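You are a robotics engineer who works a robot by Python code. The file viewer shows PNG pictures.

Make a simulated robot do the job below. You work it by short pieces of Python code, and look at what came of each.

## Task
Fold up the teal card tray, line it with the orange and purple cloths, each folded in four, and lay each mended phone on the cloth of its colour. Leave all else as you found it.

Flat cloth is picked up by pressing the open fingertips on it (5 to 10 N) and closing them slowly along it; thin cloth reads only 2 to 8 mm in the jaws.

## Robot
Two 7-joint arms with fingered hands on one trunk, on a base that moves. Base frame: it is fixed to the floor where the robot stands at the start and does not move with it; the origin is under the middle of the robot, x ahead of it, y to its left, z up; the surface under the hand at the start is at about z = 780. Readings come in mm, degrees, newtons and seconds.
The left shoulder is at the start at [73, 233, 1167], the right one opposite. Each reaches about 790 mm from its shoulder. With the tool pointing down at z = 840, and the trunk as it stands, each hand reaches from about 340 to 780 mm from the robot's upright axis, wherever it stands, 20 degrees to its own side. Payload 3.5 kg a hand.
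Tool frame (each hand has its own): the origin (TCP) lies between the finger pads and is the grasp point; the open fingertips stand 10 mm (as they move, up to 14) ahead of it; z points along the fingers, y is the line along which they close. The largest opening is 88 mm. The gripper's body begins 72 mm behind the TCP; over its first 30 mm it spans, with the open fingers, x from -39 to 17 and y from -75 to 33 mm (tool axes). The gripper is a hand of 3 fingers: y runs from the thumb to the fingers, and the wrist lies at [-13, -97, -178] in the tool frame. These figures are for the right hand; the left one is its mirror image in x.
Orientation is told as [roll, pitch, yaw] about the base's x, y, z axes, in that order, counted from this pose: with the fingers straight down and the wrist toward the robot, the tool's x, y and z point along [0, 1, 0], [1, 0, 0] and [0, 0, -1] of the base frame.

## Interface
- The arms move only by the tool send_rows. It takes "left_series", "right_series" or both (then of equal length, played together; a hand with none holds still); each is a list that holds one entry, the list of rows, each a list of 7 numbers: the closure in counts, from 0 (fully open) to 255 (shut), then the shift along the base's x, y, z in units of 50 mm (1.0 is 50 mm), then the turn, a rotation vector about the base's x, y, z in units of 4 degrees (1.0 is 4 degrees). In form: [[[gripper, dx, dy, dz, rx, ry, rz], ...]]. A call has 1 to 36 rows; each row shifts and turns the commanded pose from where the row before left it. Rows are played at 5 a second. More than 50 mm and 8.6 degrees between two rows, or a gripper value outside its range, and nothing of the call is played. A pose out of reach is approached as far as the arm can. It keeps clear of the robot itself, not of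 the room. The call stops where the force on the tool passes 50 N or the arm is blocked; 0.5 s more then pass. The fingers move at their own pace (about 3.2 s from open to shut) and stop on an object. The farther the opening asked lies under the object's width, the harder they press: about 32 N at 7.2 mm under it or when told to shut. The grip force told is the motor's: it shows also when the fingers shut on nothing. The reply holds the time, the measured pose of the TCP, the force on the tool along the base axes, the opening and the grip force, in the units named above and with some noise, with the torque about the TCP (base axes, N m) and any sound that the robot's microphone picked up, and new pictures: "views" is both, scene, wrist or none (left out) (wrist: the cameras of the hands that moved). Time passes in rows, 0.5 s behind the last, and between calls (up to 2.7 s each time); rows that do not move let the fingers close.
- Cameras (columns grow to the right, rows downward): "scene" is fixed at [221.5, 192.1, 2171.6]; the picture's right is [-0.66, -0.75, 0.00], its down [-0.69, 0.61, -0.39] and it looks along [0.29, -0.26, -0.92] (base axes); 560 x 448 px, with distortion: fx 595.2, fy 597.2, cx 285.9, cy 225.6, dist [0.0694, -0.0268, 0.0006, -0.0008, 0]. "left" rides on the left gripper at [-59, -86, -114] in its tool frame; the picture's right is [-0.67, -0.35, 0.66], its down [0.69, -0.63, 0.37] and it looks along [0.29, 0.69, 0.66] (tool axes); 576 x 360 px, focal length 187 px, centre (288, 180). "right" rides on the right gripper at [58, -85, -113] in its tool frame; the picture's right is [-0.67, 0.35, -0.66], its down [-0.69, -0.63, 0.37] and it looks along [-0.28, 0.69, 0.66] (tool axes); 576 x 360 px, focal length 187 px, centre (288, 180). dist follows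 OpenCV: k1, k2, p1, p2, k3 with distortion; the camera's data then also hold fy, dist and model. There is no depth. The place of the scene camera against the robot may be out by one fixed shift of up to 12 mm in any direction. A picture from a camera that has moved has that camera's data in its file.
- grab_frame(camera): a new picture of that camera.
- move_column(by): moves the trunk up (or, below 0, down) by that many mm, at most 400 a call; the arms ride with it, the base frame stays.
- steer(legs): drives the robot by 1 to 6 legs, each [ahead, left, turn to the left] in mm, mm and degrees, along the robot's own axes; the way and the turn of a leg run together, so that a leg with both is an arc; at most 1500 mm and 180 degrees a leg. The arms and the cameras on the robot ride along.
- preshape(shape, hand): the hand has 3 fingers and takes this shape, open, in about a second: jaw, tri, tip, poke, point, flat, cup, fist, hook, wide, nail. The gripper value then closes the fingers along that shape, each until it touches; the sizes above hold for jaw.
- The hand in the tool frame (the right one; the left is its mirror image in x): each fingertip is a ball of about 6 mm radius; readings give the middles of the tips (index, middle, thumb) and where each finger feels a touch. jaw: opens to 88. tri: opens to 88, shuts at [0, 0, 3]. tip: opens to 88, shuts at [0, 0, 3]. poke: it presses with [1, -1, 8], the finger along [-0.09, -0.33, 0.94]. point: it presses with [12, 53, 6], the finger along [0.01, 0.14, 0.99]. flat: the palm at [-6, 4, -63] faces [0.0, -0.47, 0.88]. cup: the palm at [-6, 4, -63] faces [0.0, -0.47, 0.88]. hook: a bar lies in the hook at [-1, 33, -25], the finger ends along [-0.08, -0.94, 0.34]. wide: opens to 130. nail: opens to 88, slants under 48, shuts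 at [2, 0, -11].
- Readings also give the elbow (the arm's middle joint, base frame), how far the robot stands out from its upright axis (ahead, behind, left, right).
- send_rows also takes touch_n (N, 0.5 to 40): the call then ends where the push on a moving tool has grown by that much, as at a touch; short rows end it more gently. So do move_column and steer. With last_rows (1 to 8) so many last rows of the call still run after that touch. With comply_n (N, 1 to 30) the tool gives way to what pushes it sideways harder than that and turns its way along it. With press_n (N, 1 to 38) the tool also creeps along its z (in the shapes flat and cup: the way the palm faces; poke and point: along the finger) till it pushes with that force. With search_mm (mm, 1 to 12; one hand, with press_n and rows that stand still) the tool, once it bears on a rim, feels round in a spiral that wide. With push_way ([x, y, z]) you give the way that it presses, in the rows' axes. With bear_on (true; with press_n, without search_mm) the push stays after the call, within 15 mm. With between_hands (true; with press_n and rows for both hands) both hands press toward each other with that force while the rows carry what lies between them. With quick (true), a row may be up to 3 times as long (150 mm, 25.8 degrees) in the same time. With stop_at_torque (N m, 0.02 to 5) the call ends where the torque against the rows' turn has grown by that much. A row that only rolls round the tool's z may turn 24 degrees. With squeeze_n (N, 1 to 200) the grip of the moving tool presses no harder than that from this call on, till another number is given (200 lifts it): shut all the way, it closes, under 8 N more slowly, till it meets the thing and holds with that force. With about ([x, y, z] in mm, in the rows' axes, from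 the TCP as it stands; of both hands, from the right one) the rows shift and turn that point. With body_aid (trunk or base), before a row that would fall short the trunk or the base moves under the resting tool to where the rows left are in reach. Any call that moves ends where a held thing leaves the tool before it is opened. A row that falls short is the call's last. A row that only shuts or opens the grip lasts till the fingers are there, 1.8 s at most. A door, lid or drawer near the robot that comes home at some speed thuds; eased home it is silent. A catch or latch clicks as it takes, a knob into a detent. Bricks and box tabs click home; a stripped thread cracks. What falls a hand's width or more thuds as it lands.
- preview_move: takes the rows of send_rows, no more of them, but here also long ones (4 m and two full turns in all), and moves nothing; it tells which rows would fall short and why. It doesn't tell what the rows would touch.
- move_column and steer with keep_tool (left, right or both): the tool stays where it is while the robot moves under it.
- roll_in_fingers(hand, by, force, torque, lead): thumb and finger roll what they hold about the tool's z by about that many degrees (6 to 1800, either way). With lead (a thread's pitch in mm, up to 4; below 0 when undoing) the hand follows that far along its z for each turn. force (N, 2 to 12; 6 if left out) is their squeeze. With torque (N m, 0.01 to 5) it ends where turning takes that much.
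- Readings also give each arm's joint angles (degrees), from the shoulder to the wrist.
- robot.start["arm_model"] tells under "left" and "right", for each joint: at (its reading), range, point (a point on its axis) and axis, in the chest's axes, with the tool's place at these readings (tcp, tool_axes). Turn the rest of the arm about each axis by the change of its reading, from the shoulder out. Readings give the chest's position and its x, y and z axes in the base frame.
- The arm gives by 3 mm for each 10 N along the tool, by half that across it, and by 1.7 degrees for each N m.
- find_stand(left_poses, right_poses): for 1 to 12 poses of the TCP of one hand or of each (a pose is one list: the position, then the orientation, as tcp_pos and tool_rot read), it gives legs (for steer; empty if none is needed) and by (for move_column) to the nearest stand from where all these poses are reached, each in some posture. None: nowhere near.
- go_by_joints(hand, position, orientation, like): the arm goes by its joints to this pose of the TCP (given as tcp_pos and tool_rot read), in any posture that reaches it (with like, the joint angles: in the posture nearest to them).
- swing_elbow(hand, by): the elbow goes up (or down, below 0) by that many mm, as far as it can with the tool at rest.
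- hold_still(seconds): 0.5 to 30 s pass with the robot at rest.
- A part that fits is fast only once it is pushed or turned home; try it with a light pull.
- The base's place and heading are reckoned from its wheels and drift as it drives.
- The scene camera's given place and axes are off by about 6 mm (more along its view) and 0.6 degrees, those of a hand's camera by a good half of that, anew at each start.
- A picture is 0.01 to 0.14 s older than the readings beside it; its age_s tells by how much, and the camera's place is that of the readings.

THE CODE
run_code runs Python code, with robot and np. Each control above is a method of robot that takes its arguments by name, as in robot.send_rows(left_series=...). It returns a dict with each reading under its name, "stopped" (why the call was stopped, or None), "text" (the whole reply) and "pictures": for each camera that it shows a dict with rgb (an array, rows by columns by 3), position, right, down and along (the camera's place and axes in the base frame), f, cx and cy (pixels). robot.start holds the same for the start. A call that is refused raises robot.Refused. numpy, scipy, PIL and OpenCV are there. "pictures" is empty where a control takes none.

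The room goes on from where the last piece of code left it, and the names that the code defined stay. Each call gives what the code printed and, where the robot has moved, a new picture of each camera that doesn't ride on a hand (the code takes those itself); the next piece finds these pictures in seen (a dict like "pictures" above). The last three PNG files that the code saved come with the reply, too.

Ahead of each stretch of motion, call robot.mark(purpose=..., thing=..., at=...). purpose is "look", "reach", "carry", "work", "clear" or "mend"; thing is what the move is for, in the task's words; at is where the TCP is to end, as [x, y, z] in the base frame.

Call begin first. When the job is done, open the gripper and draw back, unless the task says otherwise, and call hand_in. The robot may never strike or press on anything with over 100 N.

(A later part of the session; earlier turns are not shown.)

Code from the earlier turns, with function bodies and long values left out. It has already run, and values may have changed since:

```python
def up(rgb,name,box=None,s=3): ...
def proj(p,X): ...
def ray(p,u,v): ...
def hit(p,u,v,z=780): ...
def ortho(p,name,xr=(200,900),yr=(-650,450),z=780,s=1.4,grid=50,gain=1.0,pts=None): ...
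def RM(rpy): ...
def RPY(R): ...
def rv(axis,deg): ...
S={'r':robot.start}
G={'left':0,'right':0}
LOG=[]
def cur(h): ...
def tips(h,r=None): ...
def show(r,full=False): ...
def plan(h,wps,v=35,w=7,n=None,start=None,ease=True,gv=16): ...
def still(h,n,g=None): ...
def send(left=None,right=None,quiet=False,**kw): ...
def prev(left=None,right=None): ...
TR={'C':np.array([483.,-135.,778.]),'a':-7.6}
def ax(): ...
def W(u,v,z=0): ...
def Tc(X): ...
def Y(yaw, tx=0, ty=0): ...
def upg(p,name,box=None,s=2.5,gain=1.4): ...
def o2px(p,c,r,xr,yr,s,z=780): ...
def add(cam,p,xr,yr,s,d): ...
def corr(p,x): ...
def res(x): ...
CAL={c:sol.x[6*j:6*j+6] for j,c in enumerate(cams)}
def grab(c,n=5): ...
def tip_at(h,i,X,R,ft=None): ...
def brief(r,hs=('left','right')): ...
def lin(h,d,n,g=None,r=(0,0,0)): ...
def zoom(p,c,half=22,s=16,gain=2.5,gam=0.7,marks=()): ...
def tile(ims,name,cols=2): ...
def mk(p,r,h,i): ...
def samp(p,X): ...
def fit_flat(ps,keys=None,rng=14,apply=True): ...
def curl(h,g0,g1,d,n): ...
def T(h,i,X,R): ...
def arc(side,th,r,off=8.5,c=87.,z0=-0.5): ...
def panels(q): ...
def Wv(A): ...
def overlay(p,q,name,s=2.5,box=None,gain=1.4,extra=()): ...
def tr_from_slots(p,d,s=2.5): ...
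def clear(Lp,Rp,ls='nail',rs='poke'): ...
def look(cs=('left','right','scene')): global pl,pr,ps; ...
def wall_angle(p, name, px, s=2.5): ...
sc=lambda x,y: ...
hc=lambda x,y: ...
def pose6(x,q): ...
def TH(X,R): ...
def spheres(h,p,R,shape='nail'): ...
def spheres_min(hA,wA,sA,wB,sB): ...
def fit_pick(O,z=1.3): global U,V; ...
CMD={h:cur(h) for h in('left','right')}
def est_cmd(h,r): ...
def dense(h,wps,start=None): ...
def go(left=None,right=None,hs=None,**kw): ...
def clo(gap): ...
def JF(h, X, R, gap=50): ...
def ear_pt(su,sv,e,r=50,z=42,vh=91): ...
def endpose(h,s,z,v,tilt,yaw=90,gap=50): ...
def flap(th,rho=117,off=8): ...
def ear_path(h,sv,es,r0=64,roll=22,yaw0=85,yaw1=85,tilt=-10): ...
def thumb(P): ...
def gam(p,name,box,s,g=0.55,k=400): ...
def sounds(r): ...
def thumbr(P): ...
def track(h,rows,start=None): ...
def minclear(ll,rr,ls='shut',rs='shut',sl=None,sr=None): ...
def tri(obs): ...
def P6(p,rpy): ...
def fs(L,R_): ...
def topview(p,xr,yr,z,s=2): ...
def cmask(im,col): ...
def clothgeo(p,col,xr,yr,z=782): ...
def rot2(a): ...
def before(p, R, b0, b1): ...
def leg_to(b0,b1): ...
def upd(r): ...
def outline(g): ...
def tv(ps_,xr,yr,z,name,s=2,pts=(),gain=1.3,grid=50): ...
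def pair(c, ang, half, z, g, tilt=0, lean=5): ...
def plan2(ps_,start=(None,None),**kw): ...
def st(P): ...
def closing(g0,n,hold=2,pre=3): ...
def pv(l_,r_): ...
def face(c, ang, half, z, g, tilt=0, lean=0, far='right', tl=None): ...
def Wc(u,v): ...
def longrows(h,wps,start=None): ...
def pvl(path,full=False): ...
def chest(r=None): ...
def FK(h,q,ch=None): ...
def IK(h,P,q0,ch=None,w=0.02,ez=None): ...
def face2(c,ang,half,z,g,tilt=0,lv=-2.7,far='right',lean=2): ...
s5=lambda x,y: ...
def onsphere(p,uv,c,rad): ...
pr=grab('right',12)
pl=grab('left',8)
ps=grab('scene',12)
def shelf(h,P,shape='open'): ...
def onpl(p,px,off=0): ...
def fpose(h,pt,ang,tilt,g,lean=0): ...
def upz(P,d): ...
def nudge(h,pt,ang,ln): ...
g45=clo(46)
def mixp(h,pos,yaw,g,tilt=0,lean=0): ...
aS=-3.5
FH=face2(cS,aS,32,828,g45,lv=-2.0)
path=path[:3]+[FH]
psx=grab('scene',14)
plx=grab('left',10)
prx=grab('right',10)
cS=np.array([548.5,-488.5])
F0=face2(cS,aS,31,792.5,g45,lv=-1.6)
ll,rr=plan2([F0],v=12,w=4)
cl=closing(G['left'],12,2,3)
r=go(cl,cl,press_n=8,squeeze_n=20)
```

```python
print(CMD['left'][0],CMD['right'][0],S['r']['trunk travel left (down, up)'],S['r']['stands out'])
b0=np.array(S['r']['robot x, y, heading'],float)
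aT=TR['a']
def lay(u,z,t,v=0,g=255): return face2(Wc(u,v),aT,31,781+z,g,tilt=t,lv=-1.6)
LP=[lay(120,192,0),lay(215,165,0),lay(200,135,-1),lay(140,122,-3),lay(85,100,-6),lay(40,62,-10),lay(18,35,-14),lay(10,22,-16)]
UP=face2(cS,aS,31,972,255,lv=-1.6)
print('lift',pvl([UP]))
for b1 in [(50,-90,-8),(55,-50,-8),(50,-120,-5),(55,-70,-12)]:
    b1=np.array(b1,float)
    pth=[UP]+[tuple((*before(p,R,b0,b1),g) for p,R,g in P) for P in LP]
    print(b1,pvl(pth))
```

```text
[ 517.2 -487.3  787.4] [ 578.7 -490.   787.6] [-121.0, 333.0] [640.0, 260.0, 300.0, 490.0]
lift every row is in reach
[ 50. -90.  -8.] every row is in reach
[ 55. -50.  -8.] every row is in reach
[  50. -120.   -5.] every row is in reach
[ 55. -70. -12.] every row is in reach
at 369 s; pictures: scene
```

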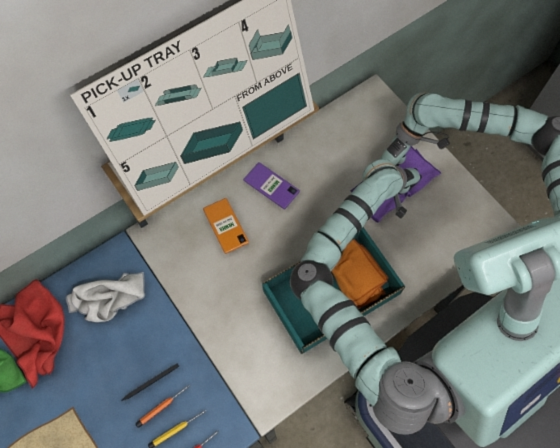

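```python
def PH(c,yaw,z,g,tilt=-1.5,lean=0): return (np.array([c[0],c[1],z],float),RM([0,0,yaw])@rv([1,0,0],tilt)@rv([0,1,0],lean),g)
for b1 in [(50,-90,-8),(50,-120,-5),(45,-140,-5.6)]:
    b1=np.array(b1,float)
    seq=LP+[lay(0,110,-8,g=150),(PH((600,-60),-104,880,30),PH((600,-280),95,880,30)),(PH((755,-89),-104,815,30),PH((760,-250),100,815,30)),(PH((755,-89),-104,789,30),PH((760,-250),100,789,30)),
       (PH((620,-89),-104,840,30),PH((640,-300),100,840,30)),(PH(Wc(-68,0),-100.7,900,30),PH((600,-400),100,880,30)),(PH(Wc(-68,0),-100.7,810,30),PH((600,-400),100,880,30)),
       (PH((450,50),-60,900,30),PH(Wc(0,0),80,900,30)),(PH((450,100),-60,900,30),PH(Wc(68,0),79,810,30))]
    pth=[UP]+[tuple((*before(p,R,b0,b1),g) for p,R,g in P) for P in seq]
    try: print(b1,pvl(pth))
    except Exception as ex: print(ex)
print(shelf('left',PH((755,-89),-104,789,30)),shelf('left',PH((755,-89),-104,815,30)),shelf('right',PH((760,-250),100,789,30)),shelf('right',PH((760,-250),100,815,30)))
```

```text
[ 50. -90.  -8.] left hand would fall short: row 12, 13, 17, 18 (row 12: the arm is stretched; short by 17.0 mm and 0.0 degrees; another posture of the arm reaches the last pose; with body_aid the robot looks for a place from which the rows are in reach)
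right hand would fall short: row 12, 13, 14 (row 12: the arm is stretched; short by 69.0 mm and 2.0 degrees; another posture of the arm reaches the last pose; with body_aid the robot looks for a place from which the rows are in reach)
[  50. -120.   -5.] left hand would fall short: row 12, 13 (row 12: the arm is stretched; short by 25.0 mm and 0.0 degrees; another posture of the arm reaches the last pose; with body_aid the robot looks for a place from which the rows are in reach)
right hand would fall short: row 12, 13, 14 (row 12: the arm is stretched; short by 55.0 mm and 1.0 degrees; another posture of the arm reaches the last pose; with body_aid the robot looks for a place from which the rows are in reach)
[  45.  -140.    -5.6] left hand would fall short: row 12, 13 (row 12: the arm is stretched; short by 24.0 mm and 0.0 degrees; another posture of the arm reaches the last pose; with body_aid the robot looks for a place from which the rows are in reach)
right hand would fall short: row 12, 13, 14 (row 12: the arm is stretched; short by 63.0 mm and 2.0 degrees; another posture of the arm reaches the last pose; with body_aid the robot looks for a place from which the rows are in reach)
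21 -4 21 -4
at 369 s; pictures: scene
```

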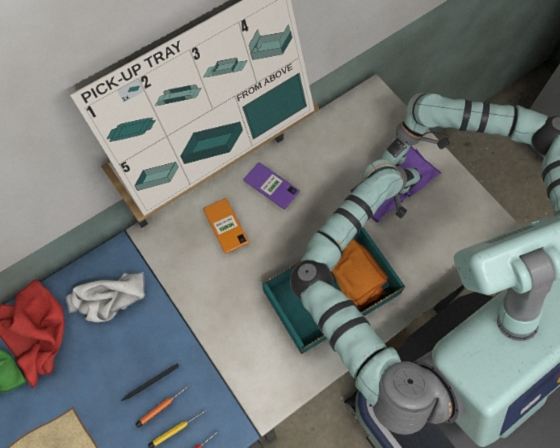

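```python
PK=PH((430,-480),30,900,100,tilt=0)
for ln in (9,-9): print(ln,(PH((755,-89),-104,789,30,lean=ln)[1]@np.array([13,-97,-178])).round(),shelf('left',PH((755,-89),-104,789,30,lean=ln)),shelf('left',PH((755,-89),-104,812,30,lean=ln)))
b1=np.array((52,-150,-10.),float)
for LN in (9,-9):
    seq=LP+[lay(0,110,-8,g=150)]+[(q,PK) for q in [PH((600,-60),-104,860,30,lean=LN),PH((755,-89),-104,810,30,lean=LN),PH((755,-89),-104,789,30,lean=LN),PH((620,-89),-104,840,30,lean=LN),PH(Wc(-68,0),-100.7,900,30,lean=LN),PH(Wc(-68,0),-100.7,810,30,lean=LN),
      PH(Wc(-68,0),-100.7,890,30,lean=LN),PH((760,-250),-80,810,30,lean=LN),PH((760,-250),-80,789,30,lean=LN),PH(Wc(68,0),-100.7,900,30,lean=LN),PH(Wc(68,0),-100.7,810,30,lean=LN)]]
    pth=[UP]+[tuple((*before(p,R,b0,b1),g) for p,R,g in P) for P in seq]
    print(LN,pvl(pth))
print([ (l['t'],l.get('stands out')) for l in LOG[:3]],robot.start.get('stands out'),robot.start.get('chest position'))
```

```text
9 [ 10. 102. 175.] 21 -1
-9 [ 64.  89. 171.] 25 2
9 every row is in reach
-9 left hand would fall short: row 12, 13, 18, 19 (row 12: the arm is stretched; short by 26.0 mm and 0.0 degrees; another posture of the arm reaches the last pose; with body_aid the robot looks for a place from which the rows are in reach)
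[(0.9, [530.0, 230.0, 380.0, 600.0]), (2.5, [530.0, 230.0, 380.0, 600.0]), (6.6, [680.0, 230.0, 310.0, 550.0])] [530.0, 230.0, 380.0, 600.0] [14.7, -1.4, 1150.1]
at 369 s; pictures: scene
```

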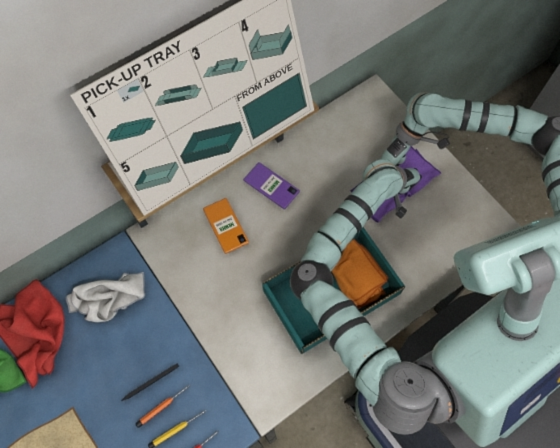

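```python
psx=grab('scene',8)
upg(psx,'a.png',(230,240,560,448),4,2.2)
print([(l['t'],l['robot x, y, heading']) for l in LOG if 'robot x, y, heading' in l][::12])
for z in (0,150,300): print(z,[hit(psx,*q,z).round().tolist() for q in [(357,405),(365,392),(405,345),(440,300),(470,293),(270,438)]])
```

```text
[(0.9, [2.0, -0.1, 0.1]), (26.0, [2.0, -0.1, 0.1]), (59.1, [-128.2, 12.0, -0.1]), (96.0, [-128.2, 12.0, -0.1]), (136.0, [-128.2, 12.0, -0.1]), (169.2, [-128.2, 12.1, -0.1]), (191.1, [-128.2, 12.0, -0.1]), (235.3, [-128.2, 12.0, -0.1]), (296.8, [32.2, -288.6, -4.8]), (346.9, [32.2, -288.6, -4.8])]
0 [[222.0, -156.0, 0.0], [235.0, -208.0, 0.0], [256.0, -431.0, 0.0], [286.0, -650.0, 0.0], [231.0, -753.0, 0.0], [342.0, 141.0, 0.0]]
150 [[222.0, -132.0, 150.0], [234.0, -180.0, 150.0], [253.0, -389.0, 150.0], [282.0, -592.0, 150.0], [230.0, -688.0, 150.0], [334.0, 144.0, 150.0]]
300 [[222.0, -109.0, 300.0], [233.0, -153.0, 300.0], [251.0, -346.0, 300.0], [277.0, -534.0, 300.0], [229.0, -623.0, 300.0], [325.0, 147.0, 300.0]]
at 369 s; pictures: a.png
```

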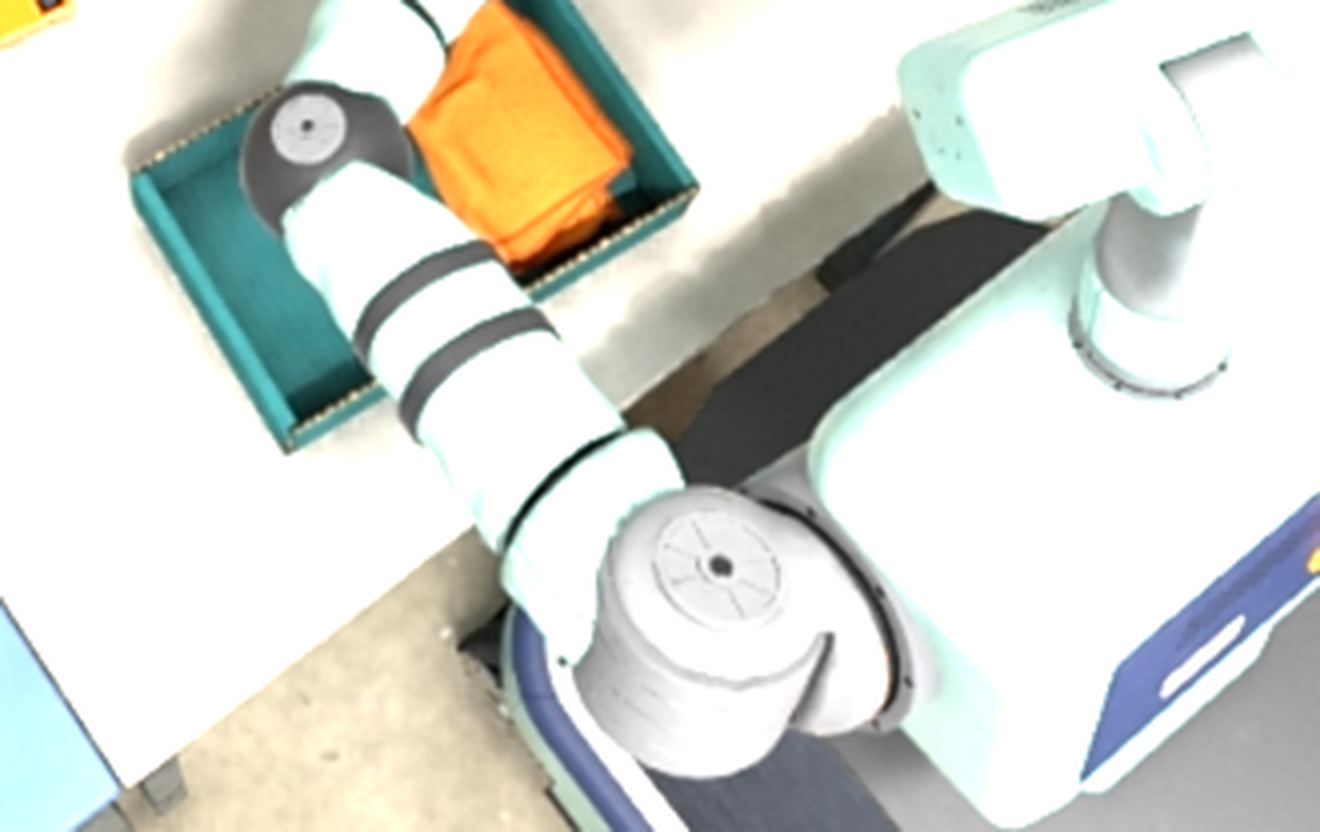

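```python
p0=robot.start['pictures']['scene']
upg(p0,'a.png',None,2.2,1.3)
upg(psx,'b.png',(330,240,560,448),5,1.0)
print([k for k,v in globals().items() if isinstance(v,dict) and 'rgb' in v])
```

```text
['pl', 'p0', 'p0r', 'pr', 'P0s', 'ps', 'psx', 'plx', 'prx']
at 369 s; pictures: a.png, b.png
```

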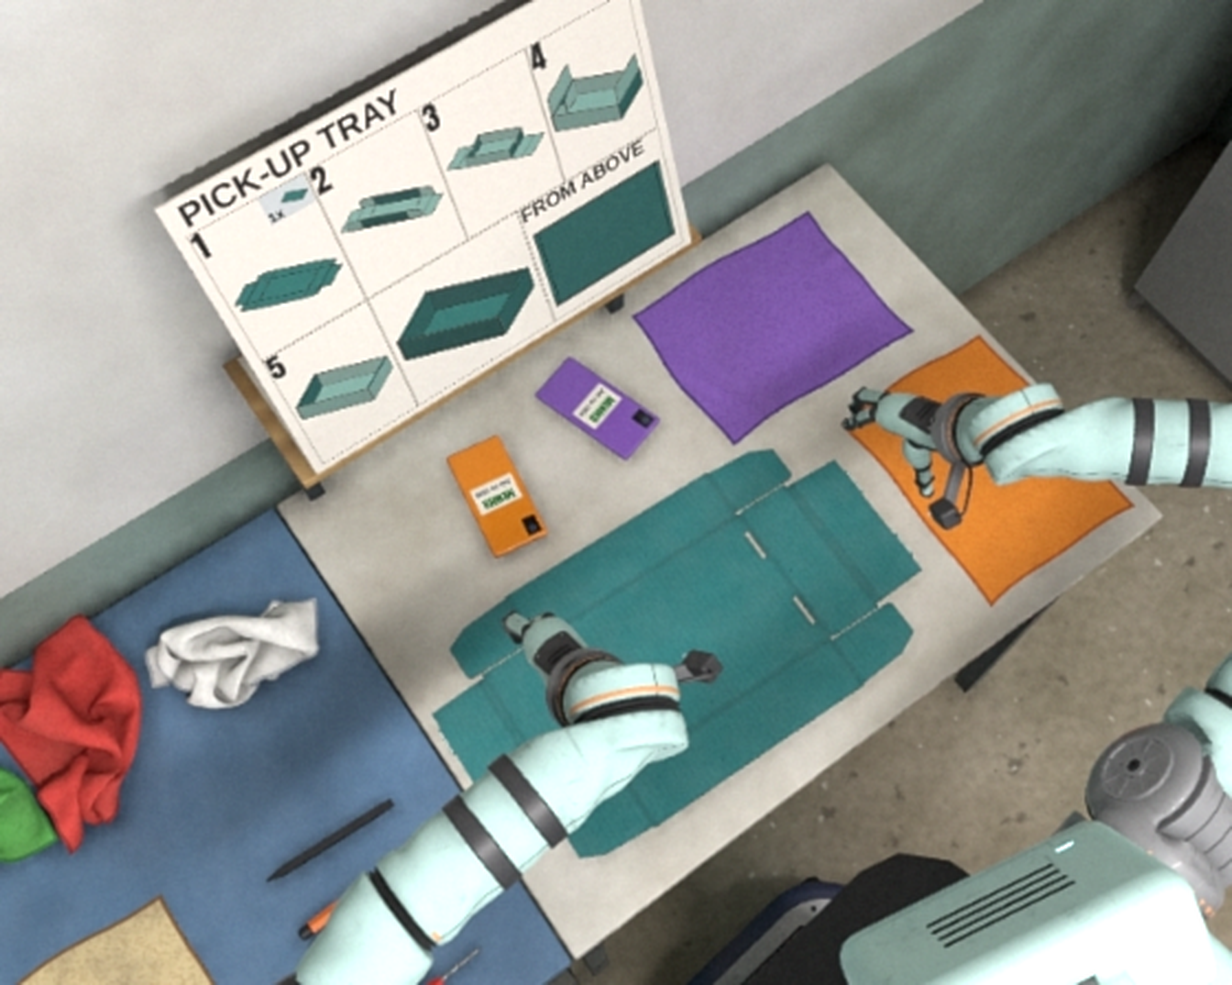

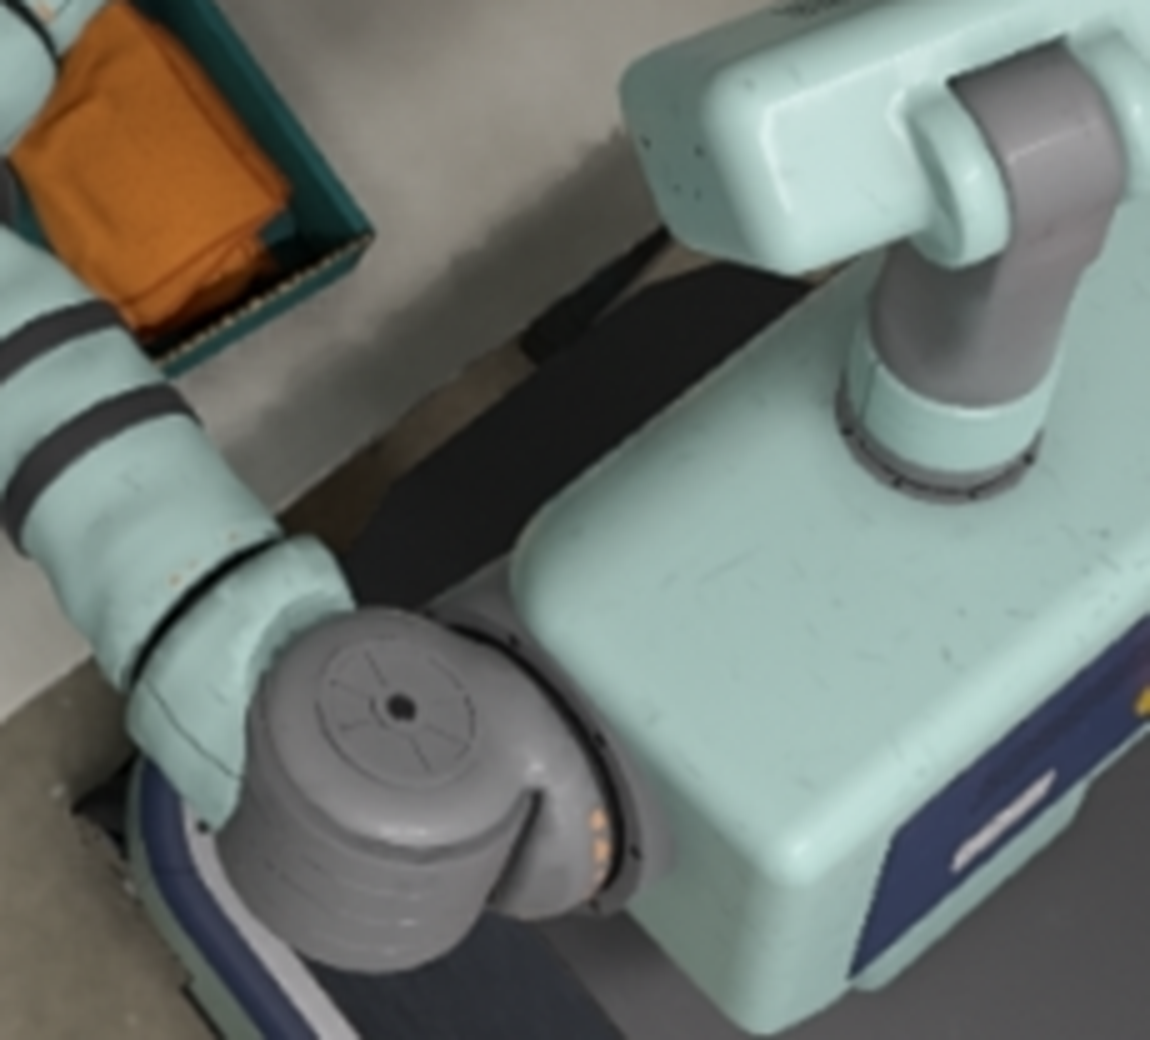

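```python
def inbase(p,b,dz=0,dx=0):
    M=rot2(-b[2]); q=dict(p); q['position']=M@(np.array(p['position'])-[b[0],b[1],0])-[dx,0,dz]
    for k in('right','down','along'): q[k]=M@np.array(p[k])
    return q
p0c=corr(p0,CAL['scene']) if 'scene' in CAL else p0
for dz,dx in((0,0),(-105,0),(-116,45)):
    print(dz,dx,tri([(inbase(p0c,(0,0,0)),(407.7,387.7)),(inbase(psx,b0,dz,dx),(460,298))]),tri([(inbase(p0c,(0,0,0)),(429,391)),(inbase(psx,b0,dz,dx),(475,292.5))]))
for z in(500,600,700,780): print(z,[hit(inbase(psx,b0),*q,z).round().tolist() for q in[(400,351),(408,337),(460,298),(475,292.5)]],'edge',[hit(inbase(psx,b0),*q,780).round().tolist() for q in[(386,342.5),(462.5,286)]])
print(robot.start['chest axes'],S['r']['chest axes'])
```

```text
0 0 (array([ 192.7, -181.2,  573.3]), [array([-11. ,  -4.6]), array([10.4,  4.7])]) (array([ 167.1, -174.3,  706.8]), [array([-16.8,  -5.6]), array([16. ,  5.6])])
-105 0 (array([ 193.8, -133.3,  787.1]), [array([-9.8, -4.1]), array([8.6, 3.9])]) (array([ 171.4, -126.1,  910.3]), [array([-15.,  -5.]), array([13.2,  4.7])])
-116 45 (array([ 171.9, -162.5,  703.6]), [array([-0.7, -0.3]), array([0.6, 0.3])]) (array([ 147.8, -161.1,  816. ]), [array([-4.7, -1.6]), array([4. , 1.4])])
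500 [[211.0, 40.0, 500.0], [226.0, -4.0, 500.0], [222.0, -198.0, 500.0], [209.0, -243.0, 500.0]] edge [[234.0, 128.0, 780.0], [228.0, -108.0, 780.0]]
600 [[207.0, 66.0, 600.0], [222.0, 26.0, 600.0], [218.0, -157.0, 600.0], [205.0, -199.0, 600.0]] edge [[234.0, 128.0, 780.0], [228.0, -108.0, 780.0]]
700 [[203.0, 93.0, 700.0], [217.0, 55.0, 700.0], [213.0, -115.0, 700.0], [202.0, -156.0, 700.0]] edge [[234.0, 128.0, 780.0], [228.0, -108.0, 780.0]]
780 [[200.0, 115.0, 780.0], [213.0, 79.0, 780.0], [210.0, -83.0, 780.0], [199.0, -121.0, 780.0]] edge [[234.0, 128.0, 780.0], [228.0, -108.0, 780.0]]
[[0.9901, 0.0002, -0.1401], [0.0, 1.0, 0.0012], [0.1401, -0.0012, 0.9901]] [[0.9536, -0.0809, -0.2899], [0.0847, 0.9964, 0.0007], [0.2888, -0.0253, 0.957]]
at 369 s; pictures: none, as the robot has not moved
```

```python
b1=np.array((37,-150,-14.),float); LN=9
seq=LP+[lay(0,110,-8,g=150)]+[(q,PK) for q in [PH((600,-60),-104,860,30,lean=LN),PH((755,-89),-104,810,30,lean=LN),PH((755,-89),-104,789,30,lean=LN),PH((620,-89),-104,840,30,lean=LN),PH(Wc(-68,0),-100.7,900,30,lean=LN),PH(Wc(-68,0),-100.7,810,30,lean=LN),
      PH(Wc(-68,0),-100.7,890,30,lean=LN),PH((760,-250),-80,810,30,lean=LN),PH((760,-250),-80,789,30,lean=LN),PH(Wc(68,0),-100.7,900,30,lean=LN),PH(Wc(68,0),-100.7,810,30,lean=LN)]]
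pth=[UP]+[tuple((*before(p,R,b0,b1),g) for p,R,g in P) for P in seq]
txt=pvl(pth); print(txt); assert 'every row' in txt
path=[face2(cS,aS,31,830,255,lv=-1.6),face2(cS+[-2,3],aS,31.5,900,255,lv=-1.6),face2(cS+[-22,30],-2.5,31.5,962,255,lv=-1.6)]
ll,rr=plan2(path,v=20,w=4)
assert 'every row' in pv(ll,rr)
robot.mark(purpose='work',thing='purple cloth',at=[float(x) for x in path[-1][0][0]])
r=go(ll,rr); print(r['stopped'])
look(); upg(pl,'l.png',None,2.5,1.4); upg(pr,'r.png',None,2.5,1.4)
```

```text
right hand would fall short: row 3 (row 3: the arm would meet the robot's body; short by 11.0 mm and 0.0 degrees; another posture of the arm reaches the last pose; with body_aid the robot looks for a place from which the rows are in reach)
Traceback (most recent call last):
  File "code171", line 5, in <module>
    txt=pvl(pth); print(txt); assert 'every row' in txt
                                     ^^^^^^^^^^^^^^^^^^
AssertionError
at 369 s; pictures: scene
```

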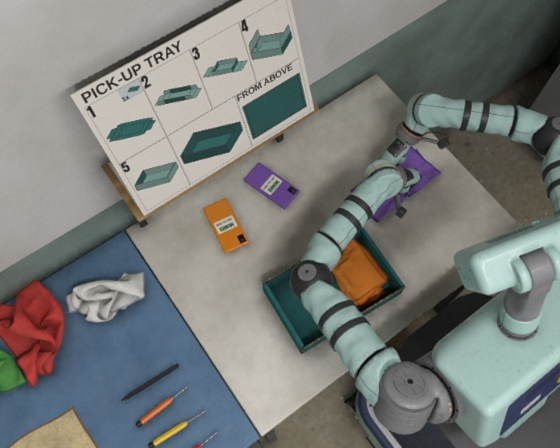

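```python
for b1 in [(40,-125,-14.),(43,-125,-12.5)]:
    b1=np.array(b1)
    pth=[UP]+[tuple((*before(p,R,b0,b1),g) for p,R,g in P) for P in seq]
    print(b1,pvl(pth))
path=[face2(cS,aS,31,830,255,lv=-1.6),face2(cS+[-2,3],aS,31.5,900,255,lv=-1.6),face2(cS+[-22,30],-2.5,31.5,962,255,lv=-1.6)]
ll,rr=plan2(path,v=20,w=4)
assert 'every row' in pv(ll,rr)
robot.mark(purpose='work',thing='purple cloth',at=[float(x) for x in path[-1][0][0]])
r=go(ll,rr); print(r['stopped'])
look(); upg(pl,'l.png',None,2.5,1.4); upg(pr,'r.png',None,2.5,1.4)
```

```text
[  40. -125.  -14.] every row is in reach
[  43.  -125.   -12.5] every row is in reach
left t 371.5 tcp [-274.2  101.4  179.9] rot [1.6, -1.2, -92.8] F [1.8, 1.6, -0.2]  gap 5.8 gf 19.5 touch None tips [[-282.2, 100.3, 176.9], [-281.2, 111.5, 177.0], [-270.7, 100.3, 179.1]] 
right t 371.5 tcp [-266.6  163.3  179.6] rot [2.3, -1.3, 87.6] F [0.1, -0.3, 0.4]  gap 5.4 gf 20.1 touch None tips [[-259.0, 153.0, 176.9], [-259.8, 171.0, 177.4], [-270.5, 160.9, 178.6]] 
None
at 372 s; pictures: scene, l.png, r.png
```

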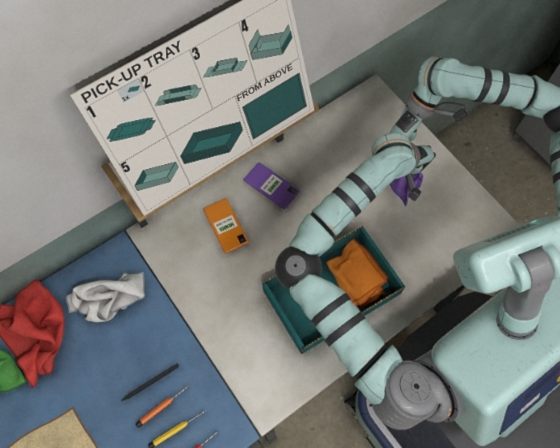

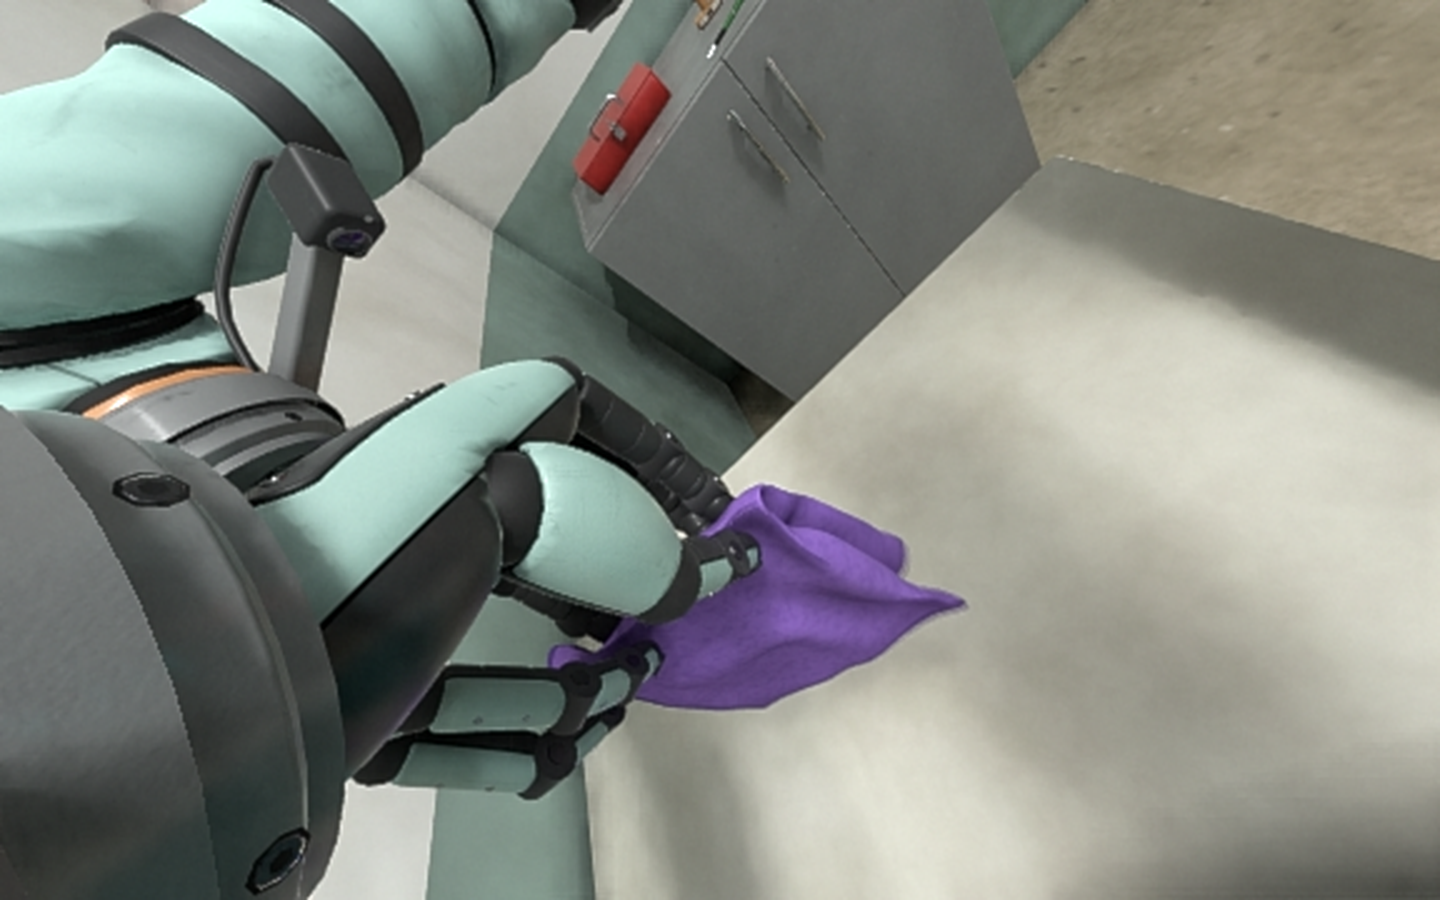

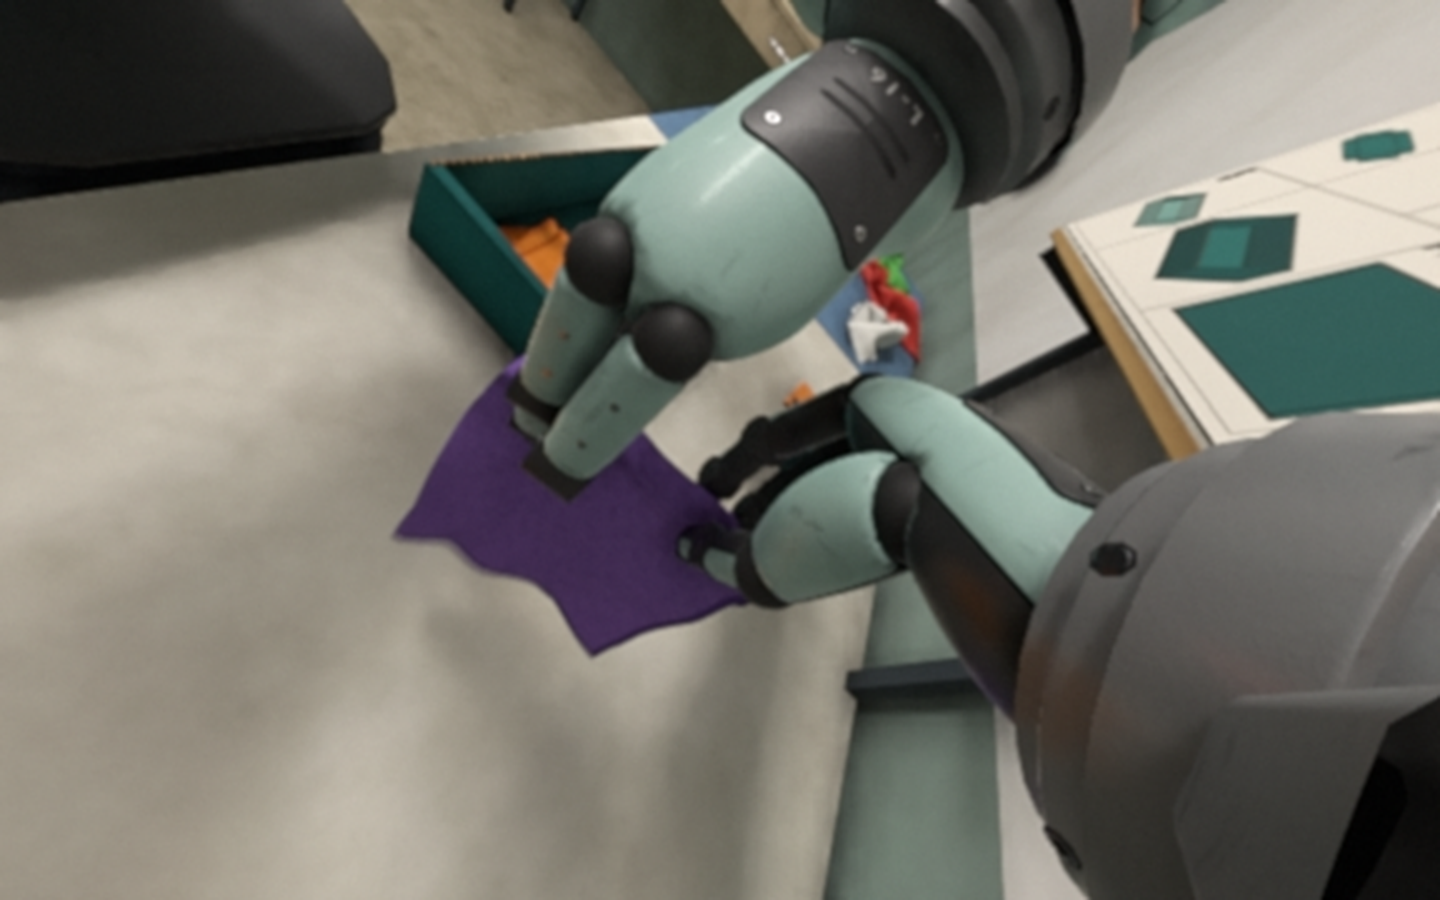

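```python
b0=np.array(S['r']['robot x, y, heading'],float); b1=np.array((39,-125,-14.))
leg=leg_to(b0,b1); print(leg)
robot.mark(purpose='carry',thing='purple cloth',at=[470,-365,961])
r=robot.steer(legs=[leg]); upd(r)
look(); upg(pl,'l.png',None,2.5,1.4); upg(pr,'r.png',None,2.5,1.4); upg(ps,'s.png',(200,130,560,448),3.5,1.2)
```

```text
[-20.032950869544177, 162.68853957519184, -9.200000000000001]
None [33.6, -124.2, -14.3] [96.8, -143.0, 1034.8] []
left [469.2, -370.1, 960.7] [1.7, -1.3, -101.9] [506.0, 8.0, 1068.0] [2.6, 1.8, -1.6] 5.8
right [529.7, -384.3, 960.2] [2.4, -1.3, 78.2] [279.0, -621.0, 1076.0] [1.4, -0.5, 0.3] 5.4
at 375 s; pictures: scene, l.png, r.png, s.png
```

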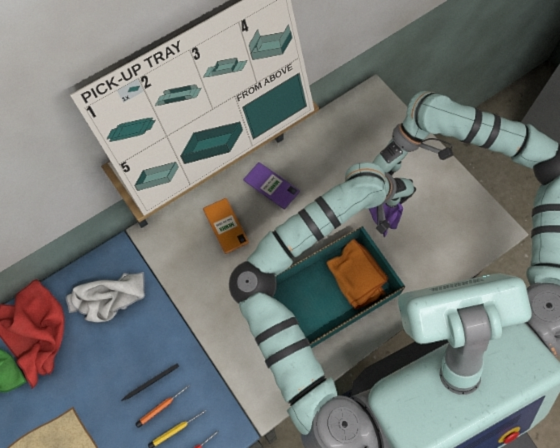

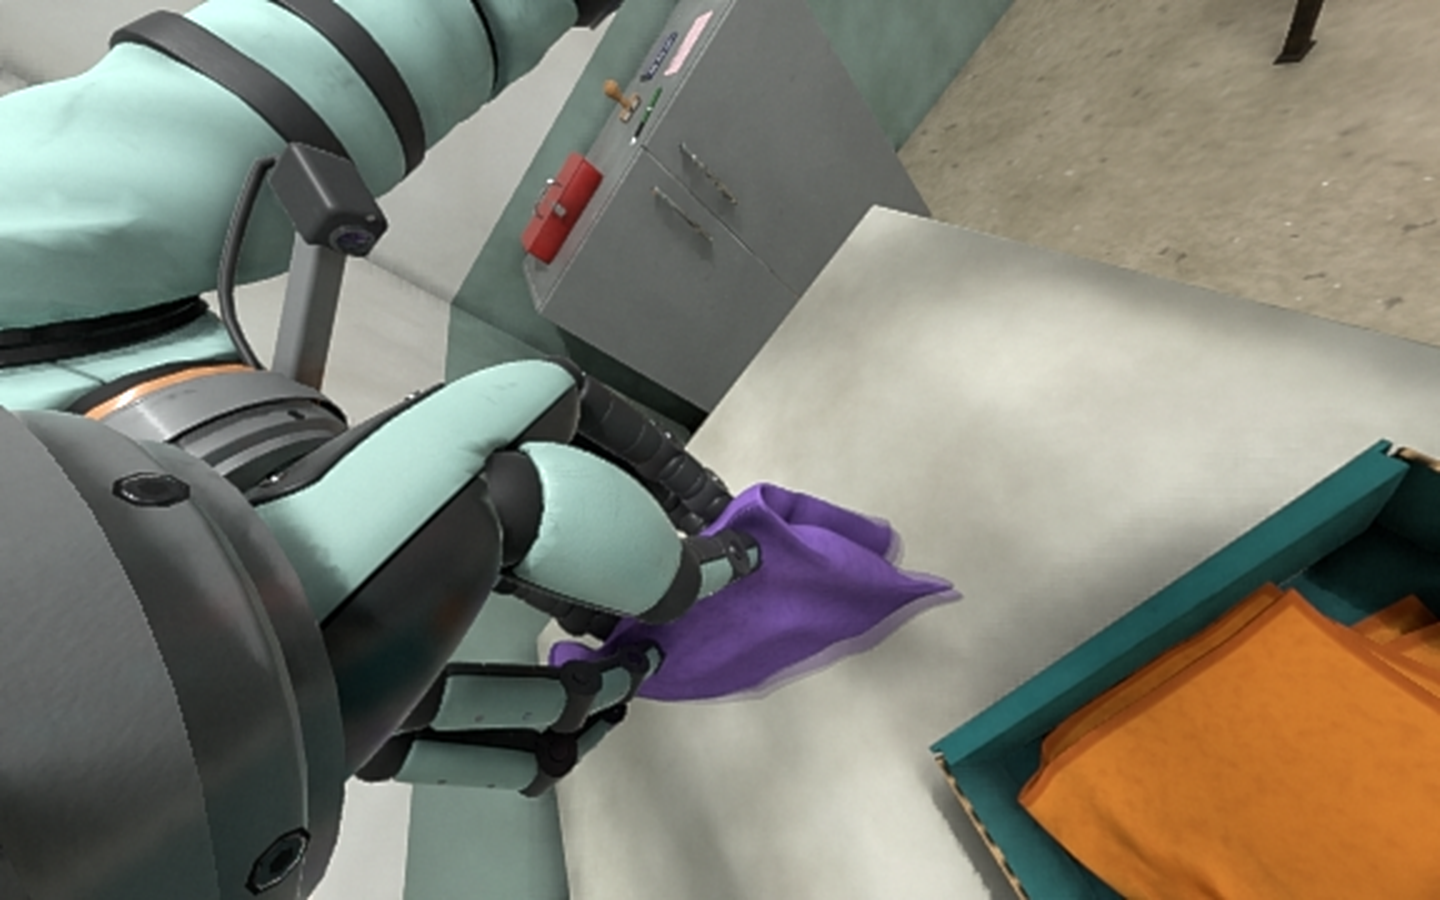

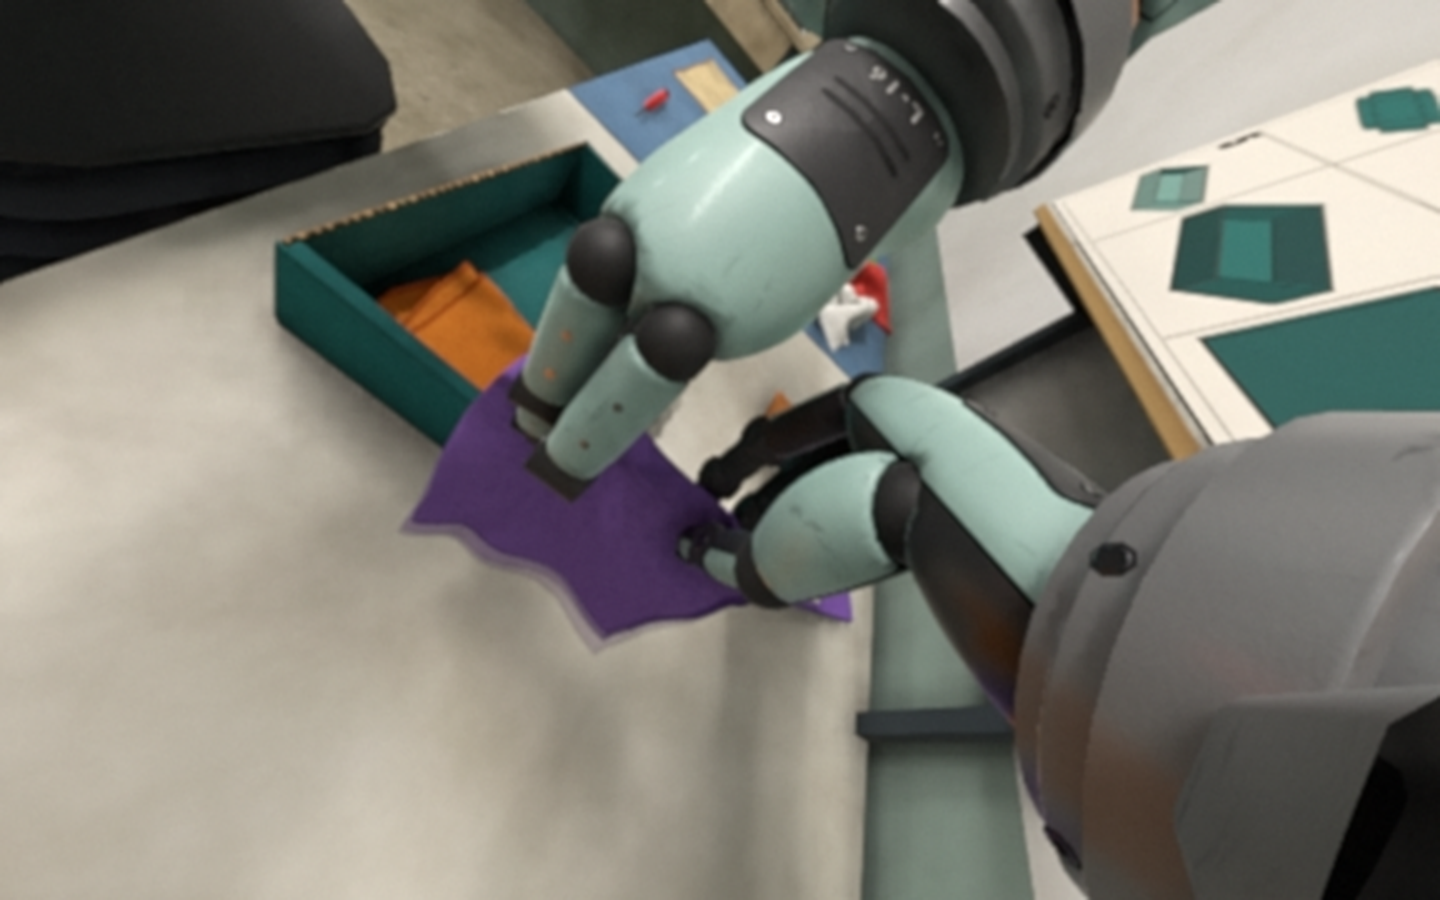

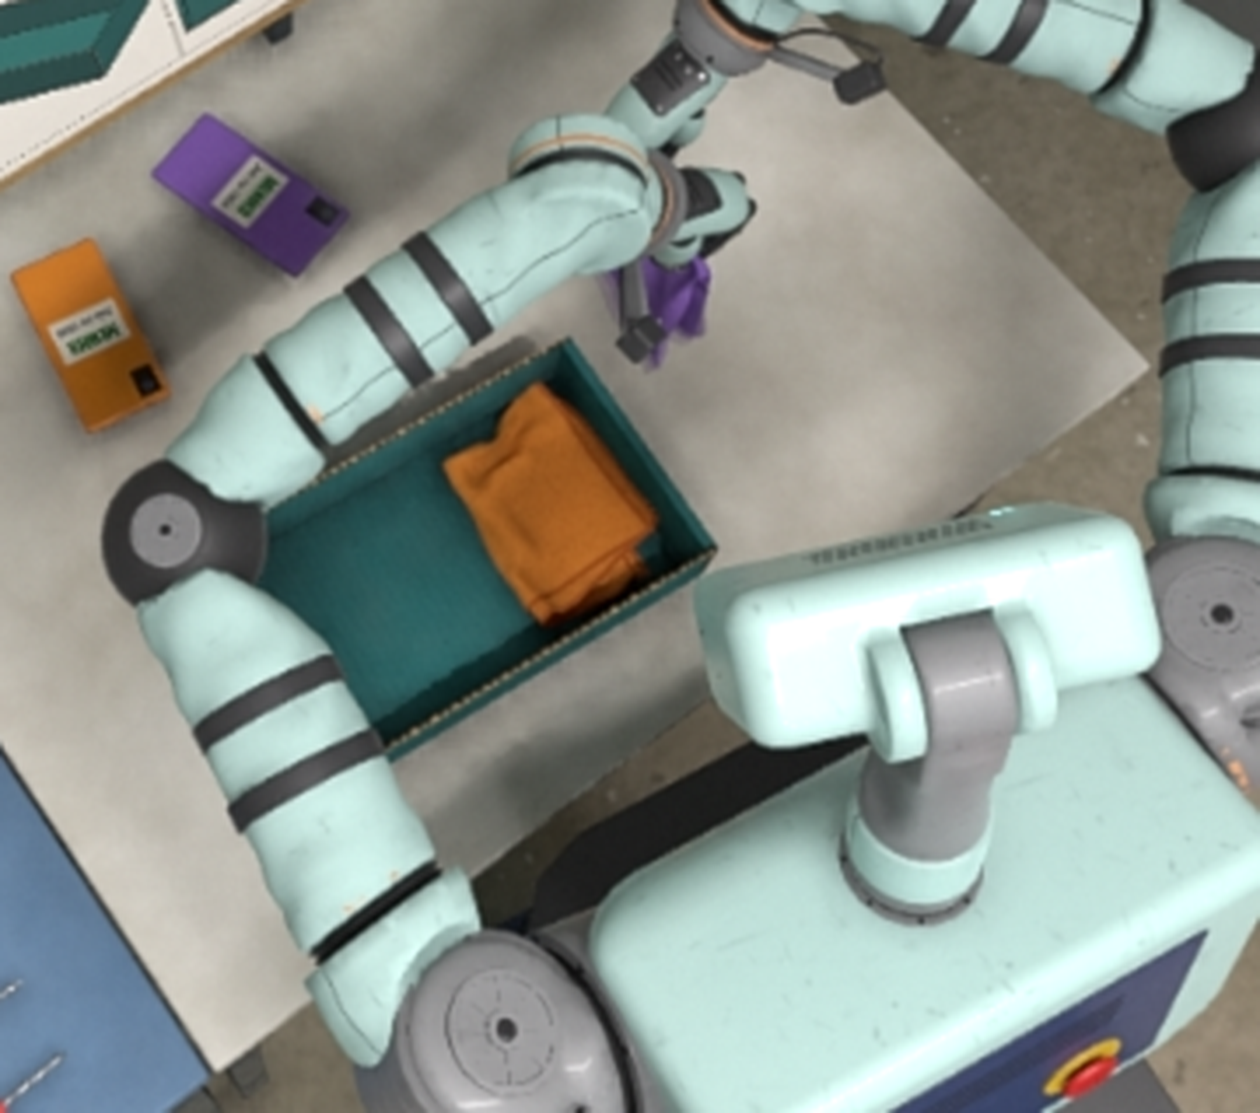

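```python
for p,q in((pl,(932,748)),(pl,(1383,440)),(pr,(275,243)),(pr,(587,143))): print(Tc(hit(p,*hc(*q),845)).round(1))
print(Tc(tri([(pl,hc(1383,440)),(pr,hc(277,243))])[0]))
print('scene',[Tc(hit(ps,200+x/3.5,130+y/3.5,845)).round(1) for x,y in((568,338),(718,548))])
print('orange',[Tc(hit(ps,200+x/3.5,130+y/3.5,z)).round(1) for x,y,z in((443,463,795),(535,617,795),(537,380,798),(657,520,798),(648,575,786),(635,552,790))])
print('orange L',[Tc(hit(pl,*hc(x,y),z)).round(1) for x,y,z in((1020,800,800),(1293,588,800),(1270,582,795),(1413,596,790))])
```

```text
[-139.4   85.    64. ]
[-139.7  -90.2   64. ]
[-139.6  -90.    64. ]
[139.3 -89.1  64. ]
[-139.5  -89.6   64.8]
scene [array([-136.7,   85.6,   64. ]), array([-138.3,  -88.5,   64. ])]
orange [array([-26.9,  66.2,  14. ]), array([-21.6, -57.5,  14. ]), array([-115.9,   83.5,   17. ]), array([-129.8,  -44. ,   17. ]), array([-106.1,  -70.9,    5. ]), array([-106.5,  -53.7,    9. ])]
orange L [array([-114.3,   81. ,   19. ]), array([-125.5,  -50. ,   19. ]), array([-130.7,  -48.1,   14. ]), array([-108.4,  -70.7,    9. ])]
at 375 s; pictures: none, as the robot has not moved
```

```python
def lay(u,z,t,v=-6,g=255): return face2(Wc(u,v),aT,31.3,781+z,g,tilt=t,lv=-1.6)
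print(Tc(CMD['left'][0]),Tc(CMD['right'][0]))
path=[lay(-140,194,0,v=66),lay(0,198,0,v=20),lay(120,195,0,v=-3),lay(178,180,0),lay(196,140,0)]
LAY=[lay(180,127,-1),lay(137,117,-3),lay(84,96,-6),lay(43,58,-10),lay(20,34,-14),lay(8,23,-16)]
print(pvl(path+LAY))
ll,rr=plan2(path,v=26,w=4)
assert 'every row' in pv(ll,rr); print(len(ll))
robot.mark(purpose='carry',thing='purple cloth',at=[float(x) for x in path[-1][0][0]])
r=go(ll,rr); print(r['stopped'])
look(); upg(pl,'l.png',None,2.5,1.4); upg(pr,'r.png',None,2.5,1.4)
```

```text
[-194.3   59.2  179.7] [-197.   121.3  179.2]
every row is in reach
19
left t 382.0 tcp [196.3 -37.3 140. ] rot [2.1, -1.6, -100.5] F [1.6, 2.2, 0.9]  gap 5.8 gf 20.0 touch None tips [[188.5, -39.3, 137.0], [188.1, -28.1, 137.3], [200.0, -37.9, 139.2]] 
right t 382.0 tcp [196.   25.4 140.2] rot [2.2, -1.5, 79.5] F [0.3, -0.4, 1.0]  gap 4.6 gf 20.1 touch None tips [[205.1, 16.2, 137.5], [200.8, 35.7, 138.3], [192.5, 22.4, 139.2]] 
None
at 382 s; pictures: scene, l.png, r.png
```

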